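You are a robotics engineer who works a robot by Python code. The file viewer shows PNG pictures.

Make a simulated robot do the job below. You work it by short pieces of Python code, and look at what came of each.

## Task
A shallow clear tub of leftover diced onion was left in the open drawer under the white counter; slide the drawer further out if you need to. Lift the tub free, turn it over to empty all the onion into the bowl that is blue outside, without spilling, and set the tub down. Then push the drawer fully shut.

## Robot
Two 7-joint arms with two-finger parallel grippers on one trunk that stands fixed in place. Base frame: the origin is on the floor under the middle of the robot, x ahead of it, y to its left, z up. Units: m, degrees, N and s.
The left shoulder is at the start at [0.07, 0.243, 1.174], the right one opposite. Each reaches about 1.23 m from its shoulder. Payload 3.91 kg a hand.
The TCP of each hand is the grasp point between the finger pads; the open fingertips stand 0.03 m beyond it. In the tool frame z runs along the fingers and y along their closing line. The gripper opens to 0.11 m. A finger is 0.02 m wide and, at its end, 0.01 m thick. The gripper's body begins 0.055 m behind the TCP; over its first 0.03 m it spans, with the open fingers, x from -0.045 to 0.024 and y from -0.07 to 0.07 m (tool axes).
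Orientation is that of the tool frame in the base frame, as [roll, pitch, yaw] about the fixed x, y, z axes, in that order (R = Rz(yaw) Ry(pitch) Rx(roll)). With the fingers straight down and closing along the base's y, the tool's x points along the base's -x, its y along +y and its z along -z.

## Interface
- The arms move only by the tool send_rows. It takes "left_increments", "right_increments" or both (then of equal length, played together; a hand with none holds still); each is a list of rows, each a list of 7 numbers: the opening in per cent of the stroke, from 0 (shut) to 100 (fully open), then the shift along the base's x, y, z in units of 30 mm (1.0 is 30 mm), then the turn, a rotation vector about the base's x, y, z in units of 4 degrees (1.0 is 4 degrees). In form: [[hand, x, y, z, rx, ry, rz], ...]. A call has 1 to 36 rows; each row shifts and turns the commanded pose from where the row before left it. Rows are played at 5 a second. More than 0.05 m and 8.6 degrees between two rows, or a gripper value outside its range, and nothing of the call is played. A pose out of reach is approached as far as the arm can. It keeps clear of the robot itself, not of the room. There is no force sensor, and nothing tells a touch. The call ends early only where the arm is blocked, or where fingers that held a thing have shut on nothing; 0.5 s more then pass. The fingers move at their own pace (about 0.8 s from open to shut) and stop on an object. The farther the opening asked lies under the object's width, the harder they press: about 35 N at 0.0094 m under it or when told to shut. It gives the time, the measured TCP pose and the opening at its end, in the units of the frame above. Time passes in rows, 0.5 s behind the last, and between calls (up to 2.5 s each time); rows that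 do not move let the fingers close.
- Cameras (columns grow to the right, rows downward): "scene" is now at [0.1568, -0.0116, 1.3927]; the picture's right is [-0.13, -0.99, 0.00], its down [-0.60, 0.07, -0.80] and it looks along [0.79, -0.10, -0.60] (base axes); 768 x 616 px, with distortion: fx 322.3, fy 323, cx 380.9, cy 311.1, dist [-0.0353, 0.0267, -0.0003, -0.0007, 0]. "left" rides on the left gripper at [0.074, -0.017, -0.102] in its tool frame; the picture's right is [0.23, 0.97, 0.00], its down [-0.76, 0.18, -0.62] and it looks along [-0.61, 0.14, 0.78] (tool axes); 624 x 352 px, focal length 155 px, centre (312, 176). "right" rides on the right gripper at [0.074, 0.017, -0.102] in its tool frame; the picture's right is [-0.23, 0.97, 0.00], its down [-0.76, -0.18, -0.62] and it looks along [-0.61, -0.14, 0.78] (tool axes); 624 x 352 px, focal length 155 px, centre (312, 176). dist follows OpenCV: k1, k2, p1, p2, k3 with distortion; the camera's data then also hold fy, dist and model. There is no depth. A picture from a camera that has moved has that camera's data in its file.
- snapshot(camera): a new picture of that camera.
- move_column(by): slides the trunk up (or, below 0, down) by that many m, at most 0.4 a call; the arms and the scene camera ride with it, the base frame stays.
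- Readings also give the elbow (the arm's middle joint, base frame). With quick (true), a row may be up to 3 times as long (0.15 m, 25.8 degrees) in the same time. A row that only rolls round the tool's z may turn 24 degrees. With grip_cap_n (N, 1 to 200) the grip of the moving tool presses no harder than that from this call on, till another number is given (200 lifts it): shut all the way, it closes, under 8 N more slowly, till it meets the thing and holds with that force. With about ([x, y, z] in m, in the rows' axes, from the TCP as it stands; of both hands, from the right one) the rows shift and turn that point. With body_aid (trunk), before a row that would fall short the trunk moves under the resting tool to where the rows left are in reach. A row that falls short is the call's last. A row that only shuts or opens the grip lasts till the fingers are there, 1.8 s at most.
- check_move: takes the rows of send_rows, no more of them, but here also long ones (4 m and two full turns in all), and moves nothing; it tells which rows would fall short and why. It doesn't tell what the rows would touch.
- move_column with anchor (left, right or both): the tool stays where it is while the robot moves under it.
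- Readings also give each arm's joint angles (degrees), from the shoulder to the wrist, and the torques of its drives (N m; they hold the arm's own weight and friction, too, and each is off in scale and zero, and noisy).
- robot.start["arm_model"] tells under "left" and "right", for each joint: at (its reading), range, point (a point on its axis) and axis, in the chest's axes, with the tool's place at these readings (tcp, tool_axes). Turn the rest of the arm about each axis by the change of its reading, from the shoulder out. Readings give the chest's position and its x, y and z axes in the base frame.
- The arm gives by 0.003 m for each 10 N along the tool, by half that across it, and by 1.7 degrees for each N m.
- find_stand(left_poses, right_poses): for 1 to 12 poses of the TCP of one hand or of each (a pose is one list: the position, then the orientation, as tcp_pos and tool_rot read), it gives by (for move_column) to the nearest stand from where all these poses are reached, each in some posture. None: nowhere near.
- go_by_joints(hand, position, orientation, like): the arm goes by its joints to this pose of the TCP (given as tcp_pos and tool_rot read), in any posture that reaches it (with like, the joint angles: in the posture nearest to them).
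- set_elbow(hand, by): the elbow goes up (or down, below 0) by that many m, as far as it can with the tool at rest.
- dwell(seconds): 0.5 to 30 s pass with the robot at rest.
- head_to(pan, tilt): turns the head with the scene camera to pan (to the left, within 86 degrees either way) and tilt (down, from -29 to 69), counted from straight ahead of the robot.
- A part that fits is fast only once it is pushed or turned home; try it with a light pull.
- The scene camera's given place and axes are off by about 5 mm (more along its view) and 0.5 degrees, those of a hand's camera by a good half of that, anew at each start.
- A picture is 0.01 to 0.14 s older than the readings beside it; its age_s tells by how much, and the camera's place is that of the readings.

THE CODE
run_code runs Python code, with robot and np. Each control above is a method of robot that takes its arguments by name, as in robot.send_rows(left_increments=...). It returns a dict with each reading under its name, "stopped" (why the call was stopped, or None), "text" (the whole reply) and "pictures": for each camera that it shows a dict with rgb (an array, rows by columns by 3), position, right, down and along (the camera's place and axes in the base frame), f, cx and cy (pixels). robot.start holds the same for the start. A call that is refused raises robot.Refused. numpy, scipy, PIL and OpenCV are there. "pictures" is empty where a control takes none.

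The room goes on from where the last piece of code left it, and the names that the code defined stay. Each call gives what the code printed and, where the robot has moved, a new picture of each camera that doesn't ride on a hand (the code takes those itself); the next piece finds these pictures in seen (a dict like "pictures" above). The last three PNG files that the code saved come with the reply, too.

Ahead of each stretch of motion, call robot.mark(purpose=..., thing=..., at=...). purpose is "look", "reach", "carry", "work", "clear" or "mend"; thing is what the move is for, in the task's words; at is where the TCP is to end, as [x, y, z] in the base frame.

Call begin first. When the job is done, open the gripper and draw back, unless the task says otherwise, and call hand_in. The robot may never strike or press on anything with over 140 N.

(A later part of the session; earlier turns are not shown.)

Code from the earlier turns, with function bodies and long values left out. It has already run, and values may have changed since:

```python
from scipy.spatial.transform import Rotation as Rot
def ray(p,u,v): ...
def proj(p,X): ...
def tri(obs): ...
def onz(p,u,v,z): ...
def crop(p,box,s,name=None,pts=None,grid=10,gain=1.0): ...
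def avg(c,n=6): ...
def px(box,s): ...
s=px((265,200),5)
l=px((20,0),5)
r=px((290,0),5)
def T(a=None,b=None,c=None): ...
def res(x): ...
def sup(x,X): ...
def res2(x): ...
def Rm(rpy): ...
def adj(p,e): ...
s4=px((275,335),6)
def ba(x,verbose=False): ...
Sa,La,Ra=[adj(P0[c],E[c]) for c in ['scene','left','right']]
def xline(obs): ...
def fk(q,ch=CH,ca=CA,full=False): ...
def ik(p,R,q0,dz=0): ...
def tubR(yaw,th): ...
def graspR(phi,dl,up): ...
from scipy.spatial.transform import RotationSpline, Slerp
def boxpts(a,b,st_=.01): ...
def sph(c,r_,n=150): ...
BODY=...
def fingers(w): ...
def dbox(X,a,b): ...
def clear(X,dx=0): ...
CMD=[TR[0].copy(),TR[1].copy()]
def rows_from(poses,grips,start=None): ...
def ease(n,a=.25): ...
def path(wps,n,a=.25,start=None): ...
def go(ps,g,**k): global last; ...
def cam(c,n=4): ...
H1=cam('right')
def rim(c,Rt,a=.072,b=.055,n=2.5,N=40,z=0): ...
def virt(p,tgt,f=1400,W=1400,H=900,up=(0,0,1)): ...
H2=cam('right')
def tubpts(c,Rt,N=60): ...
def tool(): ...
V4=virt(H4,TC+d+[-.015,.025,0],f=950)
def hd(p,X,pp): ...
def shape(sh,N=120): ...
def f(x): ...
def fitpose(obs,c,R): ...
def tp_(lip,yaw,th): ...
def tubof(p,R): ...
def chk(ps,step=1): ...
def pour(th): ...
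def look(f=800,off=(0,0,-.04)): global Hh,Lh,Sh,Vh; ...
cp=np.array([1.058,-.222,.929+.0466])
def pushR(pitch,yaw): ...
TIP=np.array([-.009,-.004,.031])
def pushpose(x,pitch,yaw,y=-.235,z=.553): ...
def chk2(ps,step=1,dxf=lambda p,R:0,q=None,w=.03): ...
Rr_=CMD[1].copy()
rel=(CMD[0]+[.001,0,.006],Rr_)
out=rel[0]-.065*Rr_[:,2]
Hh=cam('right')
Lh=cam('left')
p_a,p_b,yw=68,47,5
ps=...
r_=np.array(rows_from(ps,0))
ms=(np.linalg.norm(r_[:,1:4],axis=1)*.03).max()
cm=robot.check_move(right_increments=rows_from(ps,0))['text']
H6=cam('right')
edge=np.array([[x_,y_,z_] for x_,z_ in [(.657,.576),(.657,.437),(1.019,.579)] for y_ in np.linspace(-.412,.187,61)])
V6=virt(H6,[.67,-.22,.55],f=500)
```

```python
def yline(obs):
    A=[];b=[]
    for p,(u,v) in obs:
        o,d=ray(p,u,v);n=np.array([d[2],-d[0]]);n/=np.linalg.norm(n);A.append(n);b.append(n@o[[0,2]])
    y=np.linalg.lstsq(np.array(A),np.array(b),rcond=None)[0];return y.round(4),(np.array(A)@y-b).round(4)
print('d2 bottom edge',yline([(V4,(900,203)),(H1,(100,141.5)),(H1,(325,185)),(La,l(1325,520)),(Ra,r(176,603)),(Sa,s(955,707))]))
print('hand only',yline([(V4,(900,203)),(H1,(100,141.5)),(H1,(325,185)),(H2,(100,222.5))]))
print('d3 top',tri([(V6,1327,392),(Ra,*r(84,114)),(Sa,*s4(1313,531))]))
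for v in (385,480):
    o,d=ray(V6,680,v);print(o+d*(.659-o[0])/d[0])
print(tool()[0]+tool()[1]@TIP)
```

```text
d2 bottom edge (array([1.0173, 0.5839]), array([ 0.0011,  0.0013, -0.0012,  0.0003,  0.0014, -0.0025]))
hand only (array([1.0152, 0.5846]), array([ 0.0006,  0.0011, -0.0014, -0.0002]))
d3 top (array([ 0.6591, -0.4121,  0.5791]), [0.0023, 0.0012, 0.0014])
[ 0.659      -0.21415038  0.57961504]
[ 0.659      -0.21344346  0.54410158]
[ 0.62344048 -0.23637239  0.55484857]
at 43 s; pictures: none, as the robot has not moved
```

```python
stp=np.array([6,10,10,10,12,16,20,22,22,22,22,22,22,22,22,22,22,20,17,14,11,9,7,5,3.]);xs=.625+np.cumsum(stp)/stp.sum()*(1.014-.625)
pu=[pushpose(x_,p_a+(p_b-p_a)*(x_-.625)/.389,yw,z=min(.560,.553+.0035*(i+1))) for i,x_ in enumerate(xs)]
chk2(pu,6,lambda p,R:max(0,(p+R@TIP)[0]-.657),None,0)
cm=robot.check_move(right_increments=rows_from(pu,0))['text'];print(cm)
assert 'every row' in cm
robot.mark(purpose='work',thing='push the drawer shut',at=list(map(float,pu[-1][0])))
go(pu,0)
print('tip',tool()[0]+tool()[1]@TIP)
def look2():
    global H7,S7,L7
    H7=cam('right');S7=cam('scene');L7=cam('left')
    crop(virt(H7,[1.016,-.22,.56],f=450),(0,0,1400,900),1,'c.png',grid=100,gain=1.2)
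    crop(S7,(265,220,505,420),5,'a.png',grid=20,gain=1.2)
    crop(L7,(100,30,320,140),6,'b.png',grid=20)
look2()
```

```text
0 [ 0.611 -0.233  0.582] [('dfront', 0.074), ('floor', 0.176)] ('dfront', 0.023) [  49.   54.  -91.  114. -150.   62. -108.] 0.0 [ 0.33 -0.66  0.94]
6 [ 0.687 -0.233  0.584] [('dfront', 0.068), ('floor', 0.167)] ('dfront', -0.003) [  51.   51.  -89.  107. -150.   58. -111.] 0.0 [ 0.36 -0.64  0.94]
12 [ 0.816 -0.233  0.581] [('dfront', 0.068), ('floor', 0.162)] ('dfront', -0.003) [  54.   44.  -88.   92. -150.   50. -115.] 0.0 [ 0.41 -0.59  0.93]
18 [ 0.938 -0.233  0.578] [('k2', 0.066), ('dfront', 0.069)] ('dfront', -0.002) [  57.   36.  -86.   75. -150.   40. -119.] 0.0 [ 0.46 -0.53  0.92]
24 [ 0.986 -0.233  0.577] [('fronts', 0.029), ('k2', 0.039)] ('dfront', -0.002) [  58.   32.  -86.   67. -150.   36. -121.] 0.0 [ 0.48 -0.5   0.92]
every row is in reach
{'stopped': None, 'clock': 47.9, 'right_tcp_pos': [0.9836, -0.2338, 0.5762], 'right_tool_rot': [-180.0, 43.0, -174.8], 'right_width': 0.0, 'right_joint angles': [57.6, 33.4, -85.7, 69.5, -151.5, 36.9, -119.8], 'right_joint torques': [57.3, 6.36, 13.92, 3.98, -0.7, -0.97, -0.58], 'right_elbow': [0.4722, -0.5068, 0.9248], "right joints allow a turn about the tool's z of": [330.0, -110.0], 'chest position': [0.0129, 0.0008, 1.1725]}
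cmd [ 0.986  -0.2334  0.5765] err [-0.0024 -0.0004 -0.0003] [-0.  -0.   0.2]
tip [ 1.01157256 -0.23527083  0.55966602]
at 48 s; pictures: scene, c.png, a.png, b.png
```

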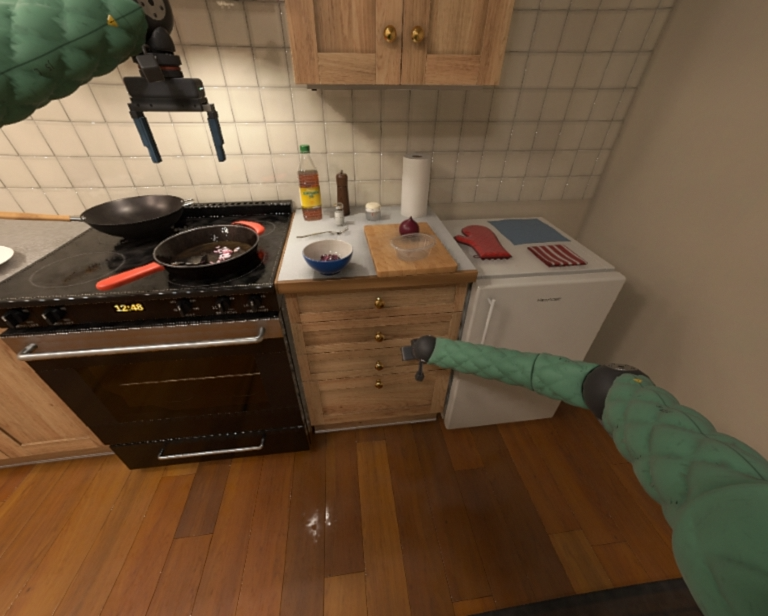

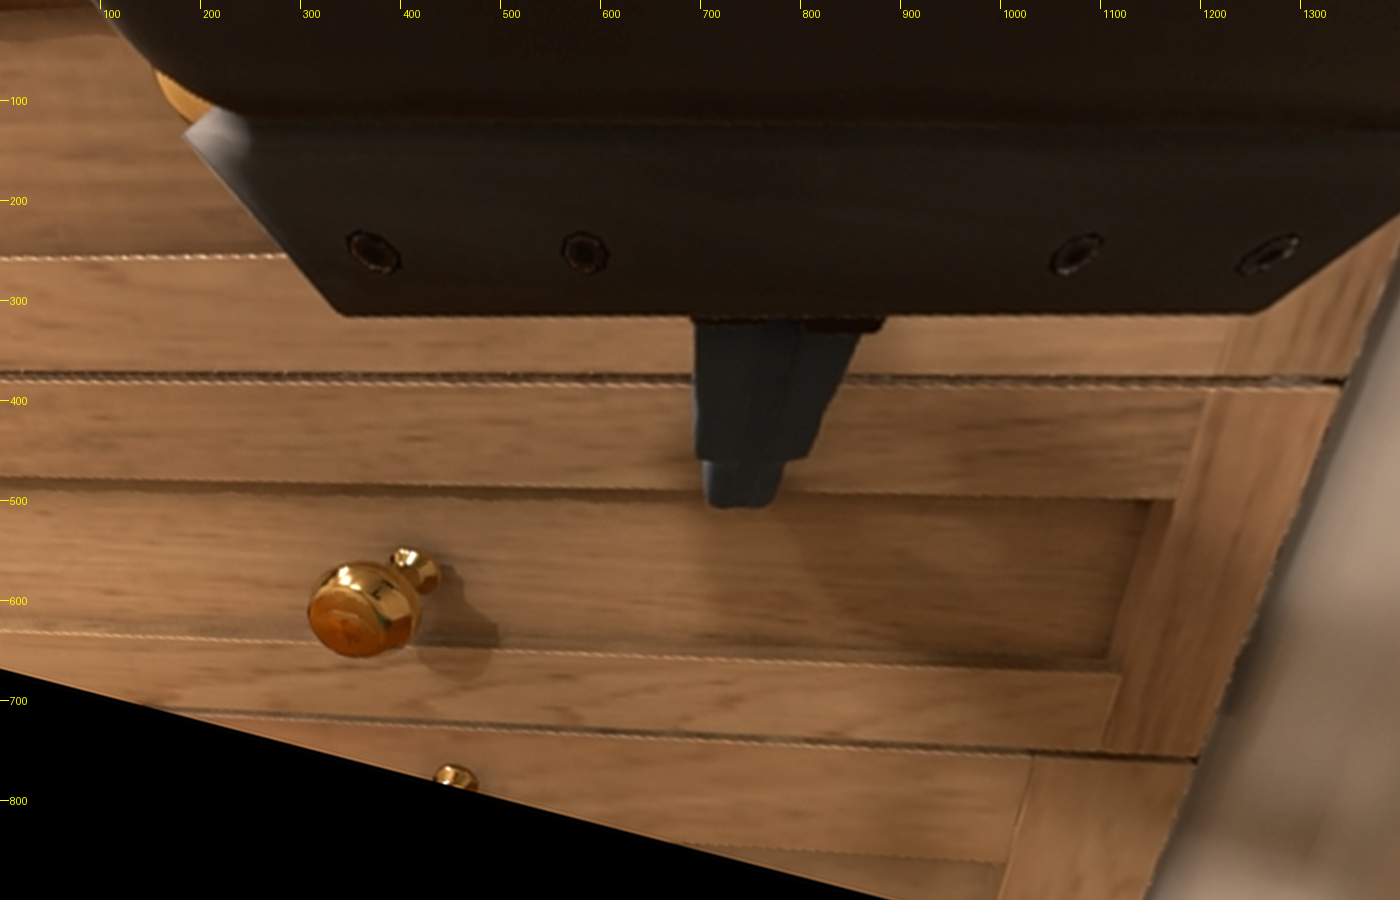

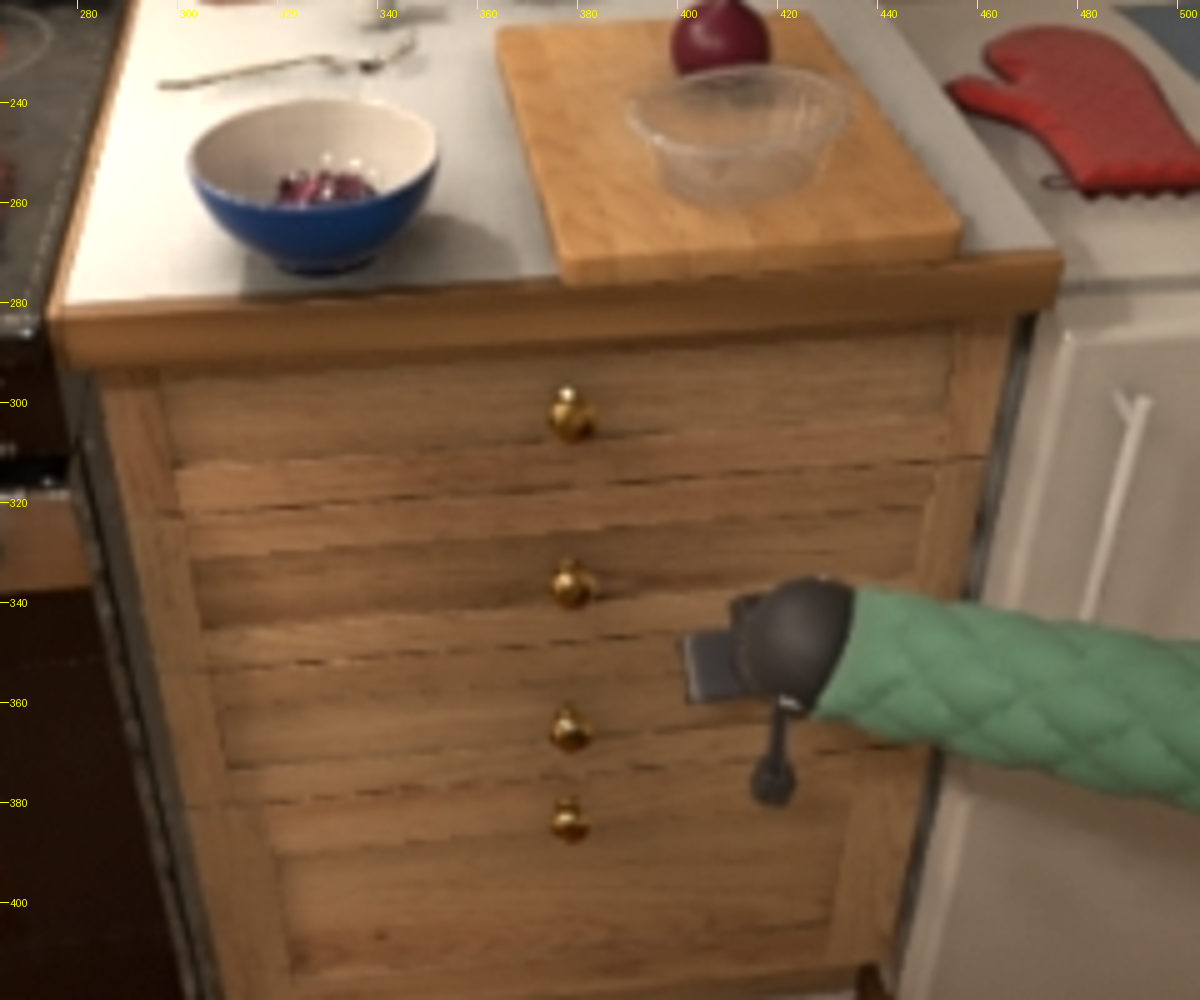

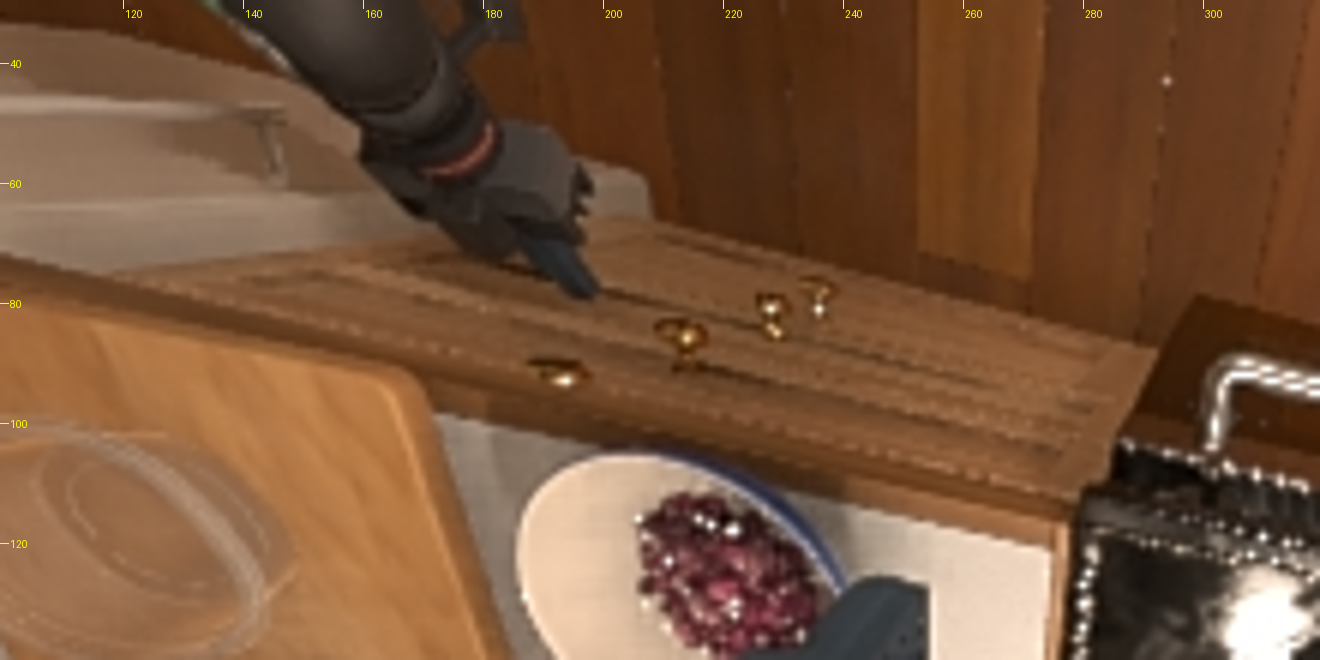

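```python
tg=CMD[0]+[.006,0,0]
robot.mark(purpose='work',thing='push the drawer shut',at=list(map(float,tg)))
go([(CMD[0]+[.003,0,0],CMD[1]),(tg,CMD[1])],0)
print('tip',tool()[0]+tool()[1]@TIP)
look2()
```

```text
{'stopped': None, 'clock': 48.7, 'right_tcp_pos': [0.9881, -0.2332, 0.5766], 'right_tool_rot': [-179.9, 43.0, -174.9], 'right_width': 0.0, 'right_joint angles': [57.9, 32.9, -85.9, 68.5, -150.9, 36.6, -120.3], 'right_joint torques': [61.14, 6.11, 14.14, 3.58, -0.95, -1.11, -0.54], 'right_elbow': [0.4726, -0.5025, 0.9263], "right joints allow a turn about the tool's z of": [330.0, -110.0], 'chest position': [0.0118, 0.0027, 1.1737]}
cmd [ 0.992  -0.2334  0.5765] err [-0.0039  0.0002  0.0001] [-0.07 -0.01  0.03]
tip [ 1.01606999 -0.23477396  0.56007116]
at 49 s; pictures: scene, c.png, a.png, b.png
```

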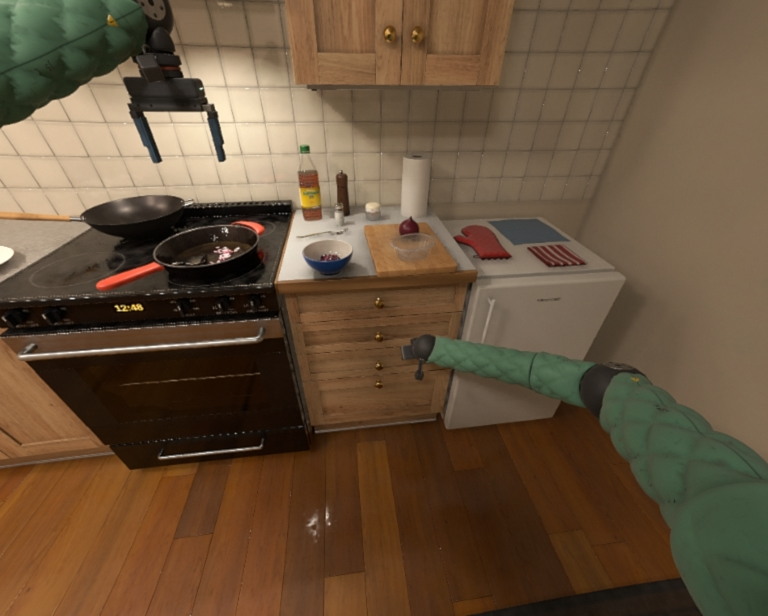

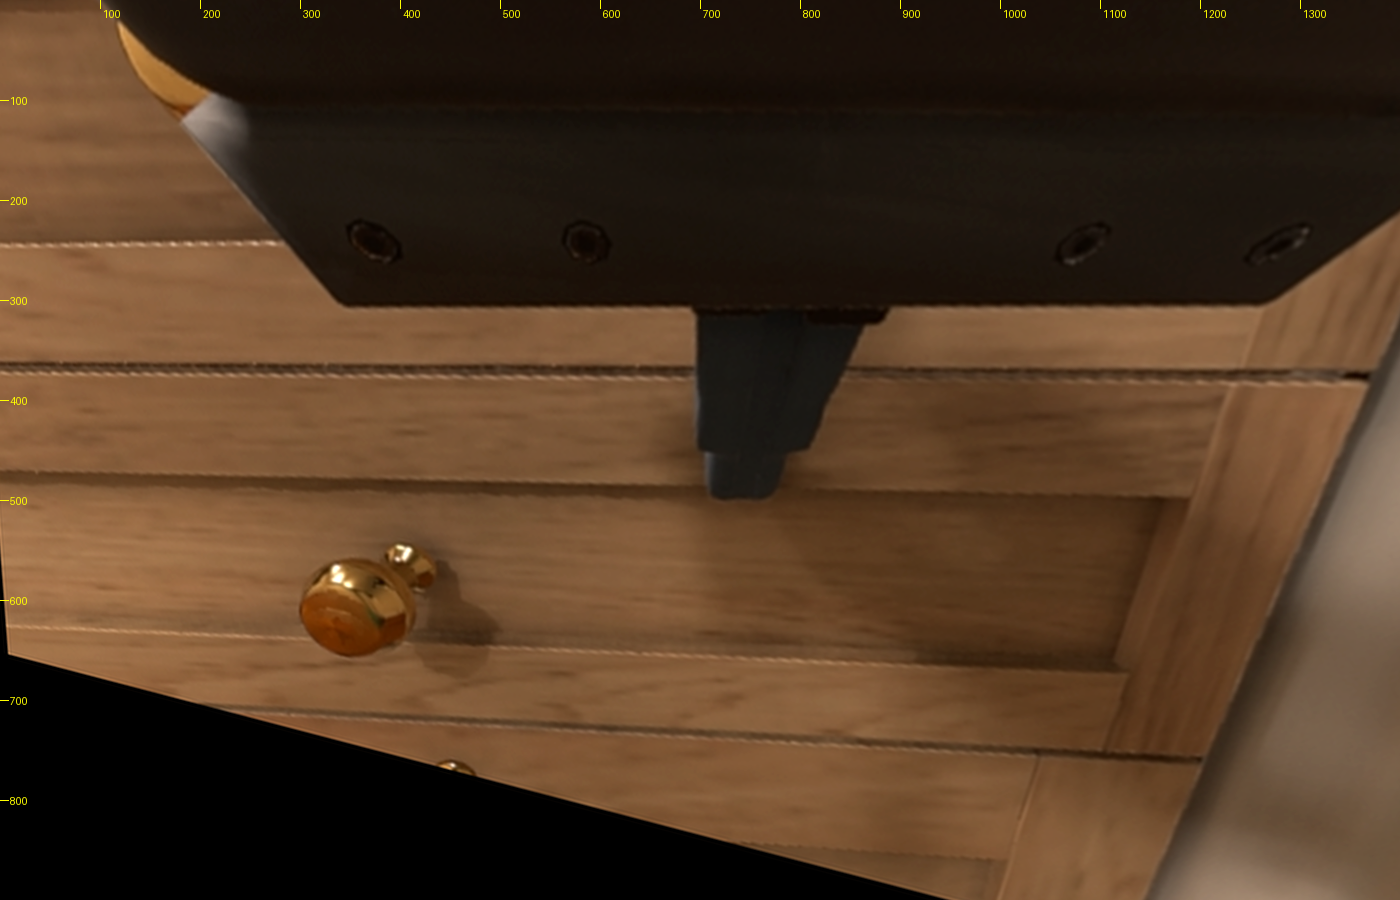

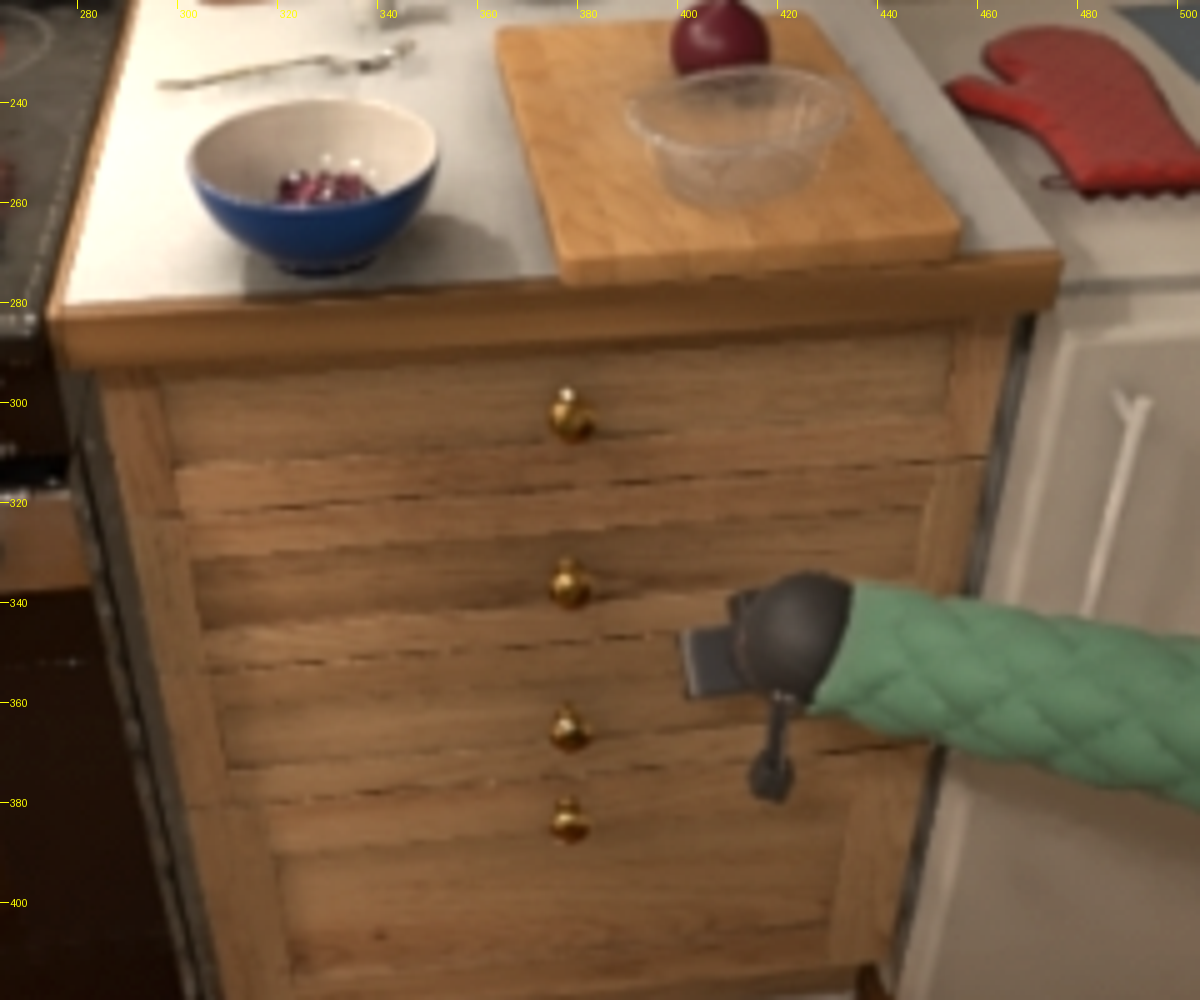

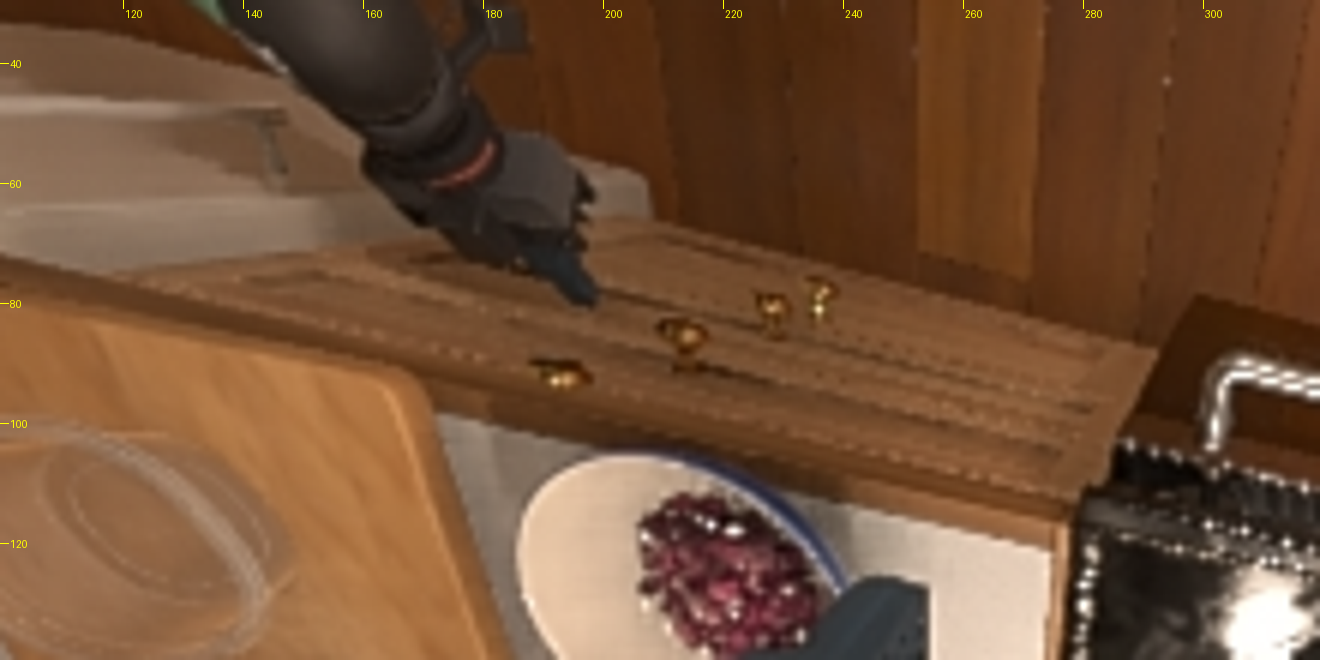

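```python
tg=CMD[0]+[-.18,-.04,.13]
ps=path([(tg,CMD[1])],9,a=.35)
cm=robot.check_move(right_increments=rows_from(ps,0))['text'];print(cm)
assert 'every row' in cm
robot.mark(purpose='clear',thing='shut drawer',at=list(map(float,tg)))
go(ps,[0,0,20,45,70,100,100,100,100])
H8=cam('right');S8=cam('scene');L8=cam('left')
crop(S8,(235,140,525,500),4,'a.png',grid=20,gain=1.2)
crop(L8,(20,0,380,200),4,'b.png',grid=20)
crop(virt(H8,[1.016,-.15,.5],f=550),(0,0,1400,900),1,'c.png',grid=100,gain=1.3)
```

```text
every row is in reach
{'stopped': None, 'clock': 51.5, 'right_tcp_pos': [0.8097, -0.274, 0.7057], 'right_tool_rot': [-179.6, 43.0, -174.7], 'right_width': 0.1095, 'right_joint angles': [56.8, 53.6, -83.4, 106.1, -156.1, 52.8, -111.9], 'right_joint torques': [45.61, 11.85, 14.63, 5.0, -1.02, -0.54, -0.37], 'right_elbow': [0.3676, -0.6566, 0.9853], "right joints allow a turn about the tool's z of": [330.0, -100.0], 'chest position': [0.0119, 0.0006, 1.1744]}
cmd [ 0.812  -0.2734  0.7065] err [-0.0023 -0.0006 -0.0008] [-0.29 -0.03  0.03]
at 52 s; pictures: scene, a.png, b.png, c.png
```

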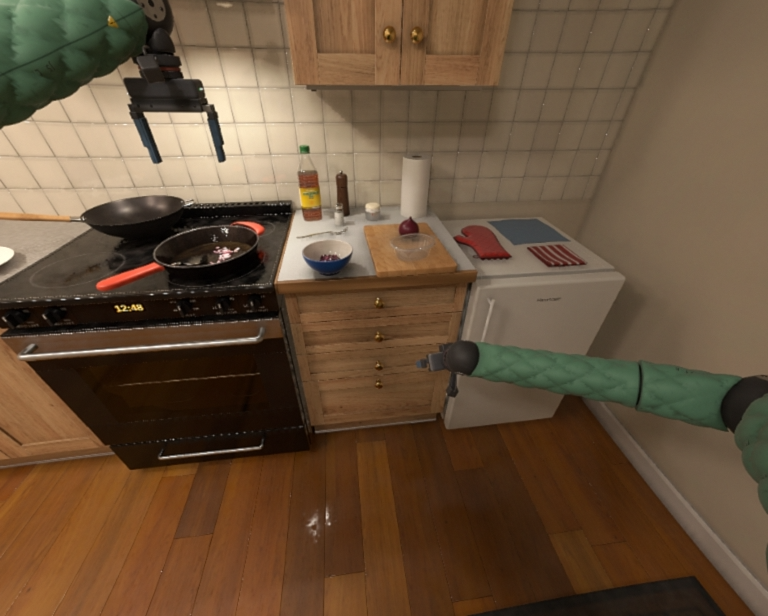

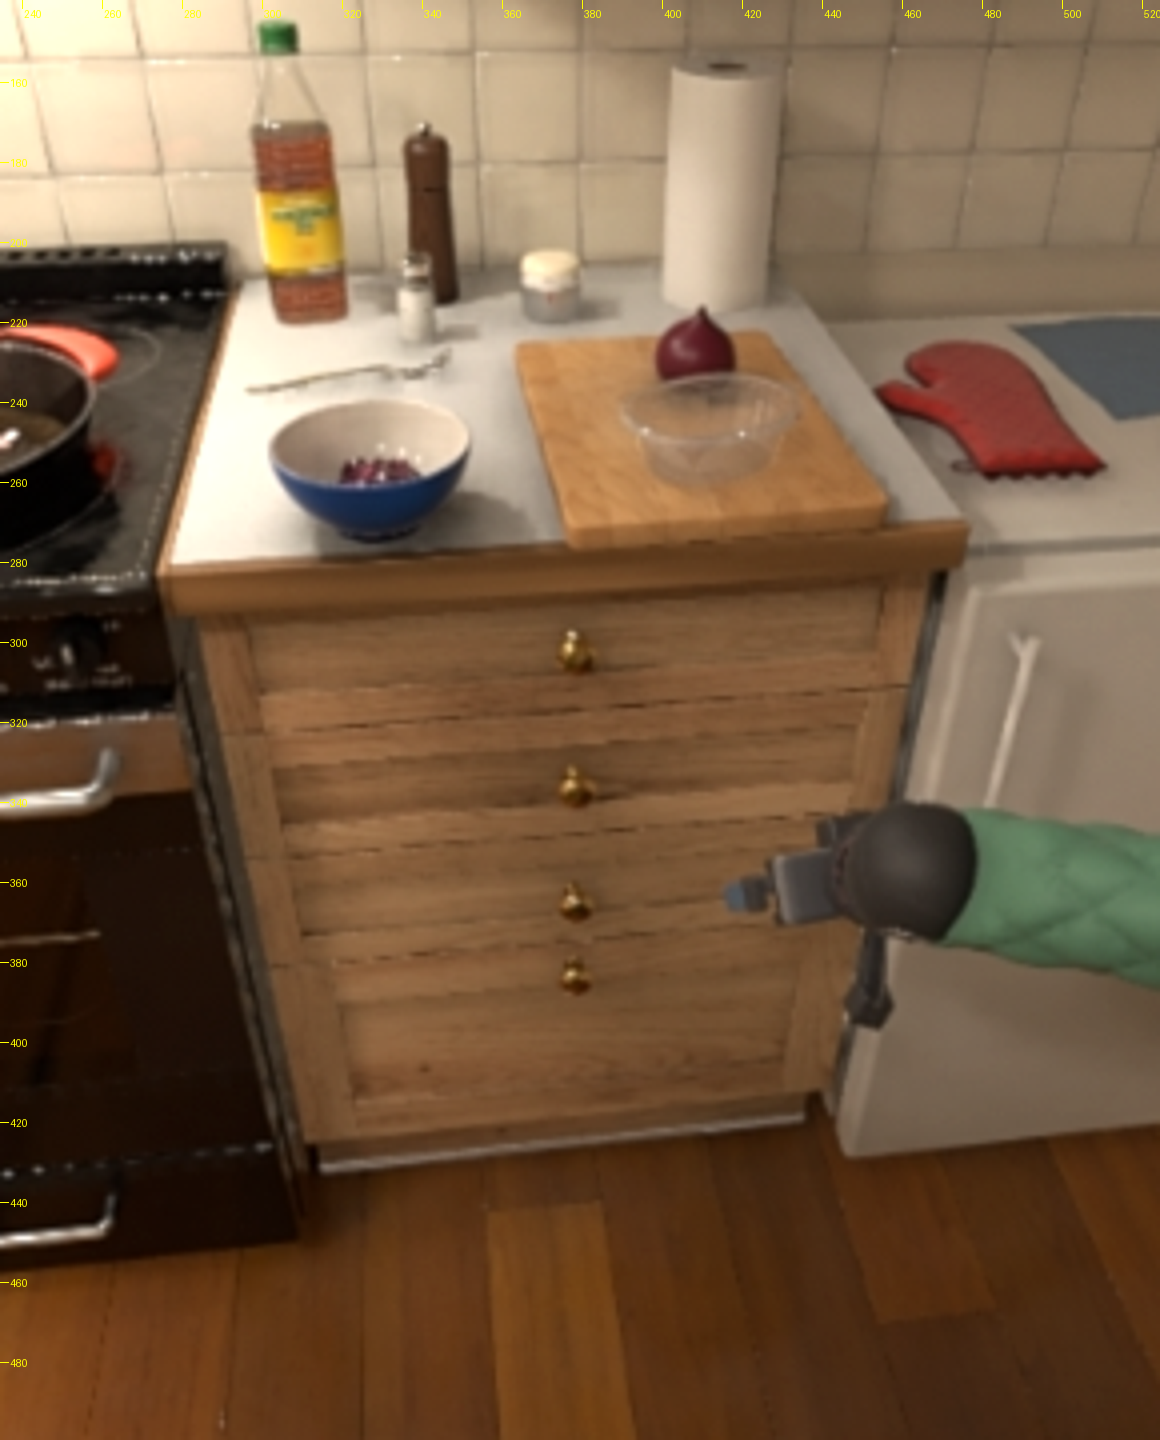

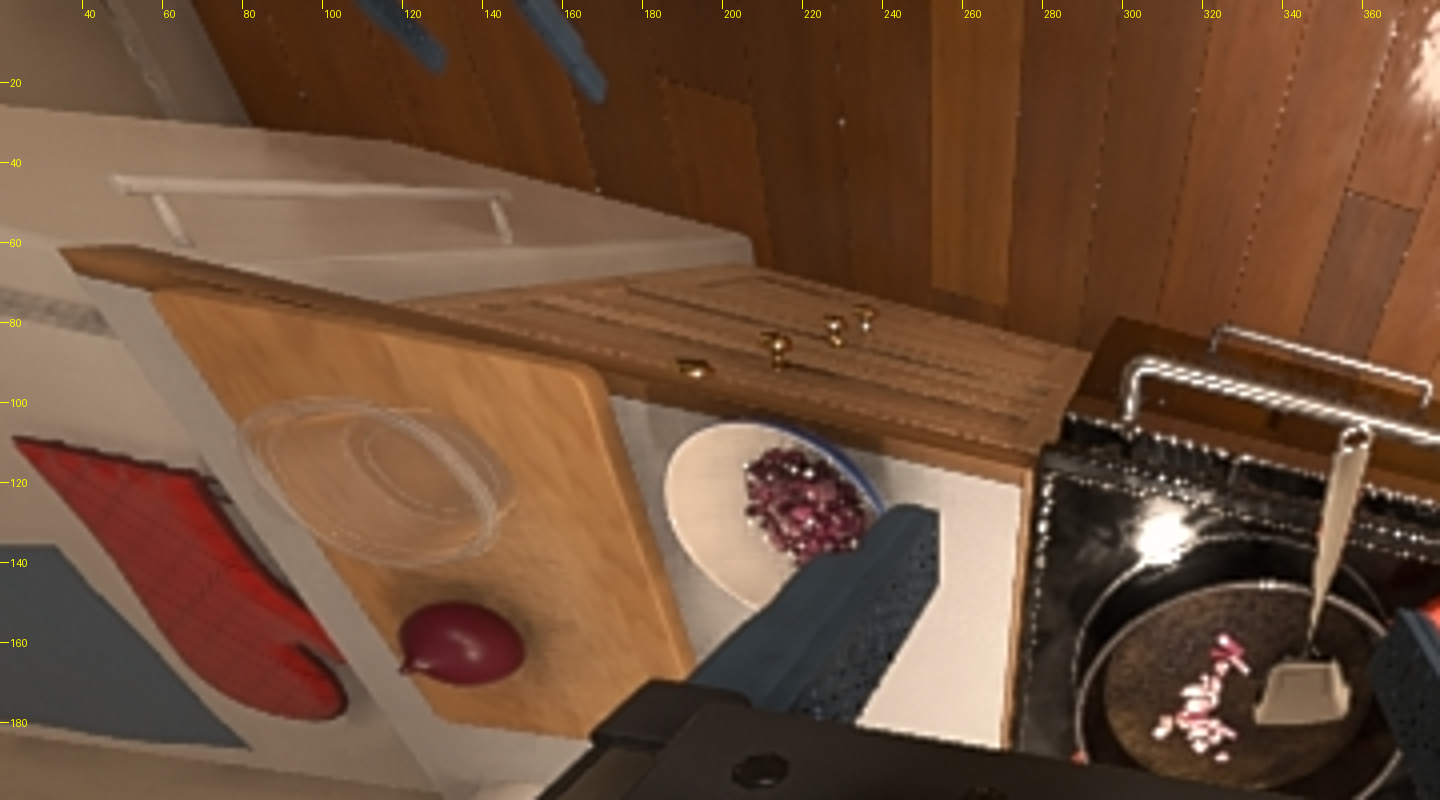

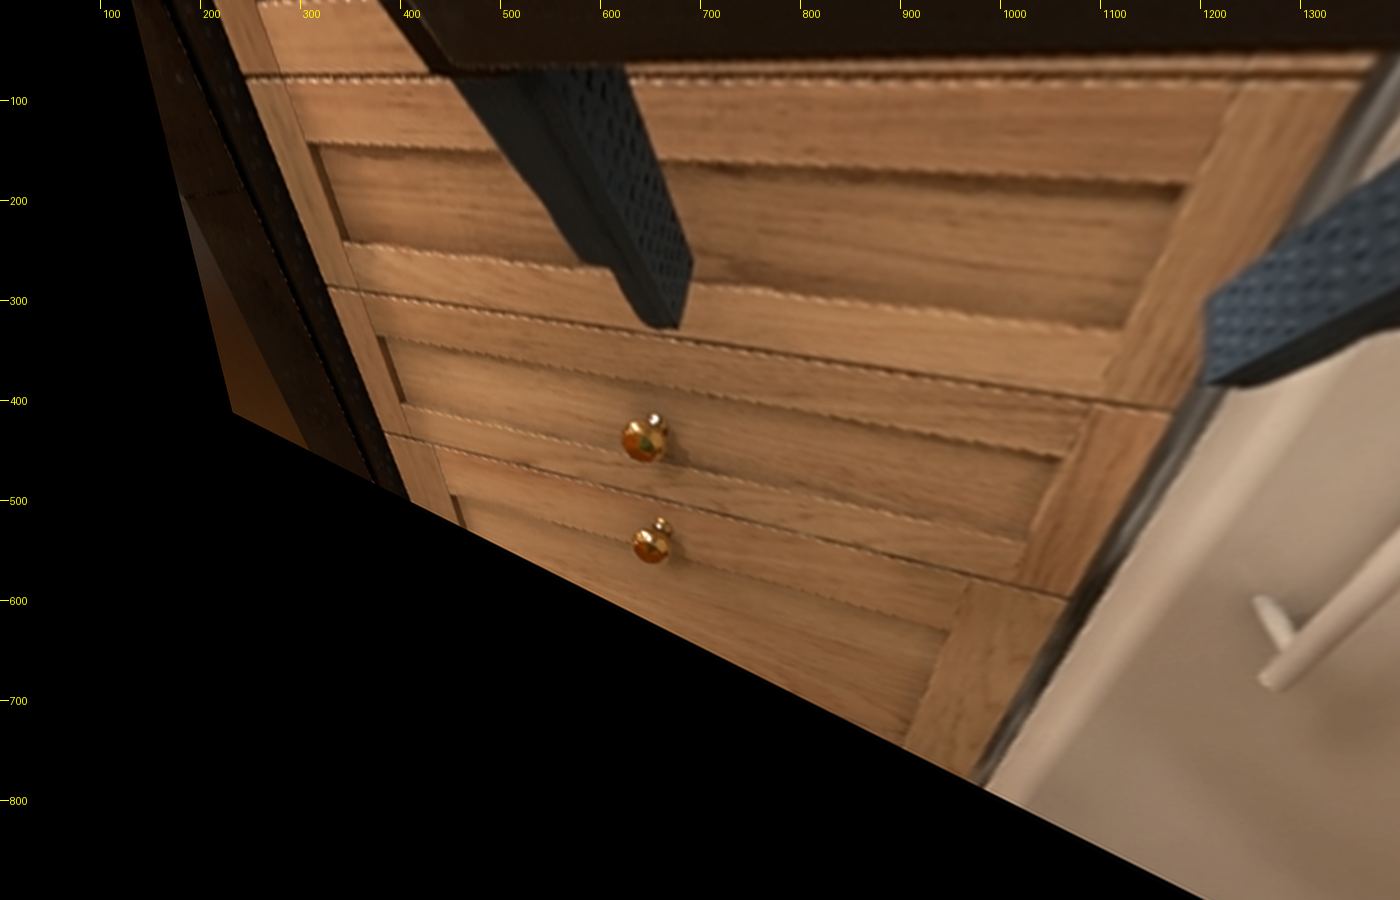

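Request:
hand_in()

```text
Handed in.
```

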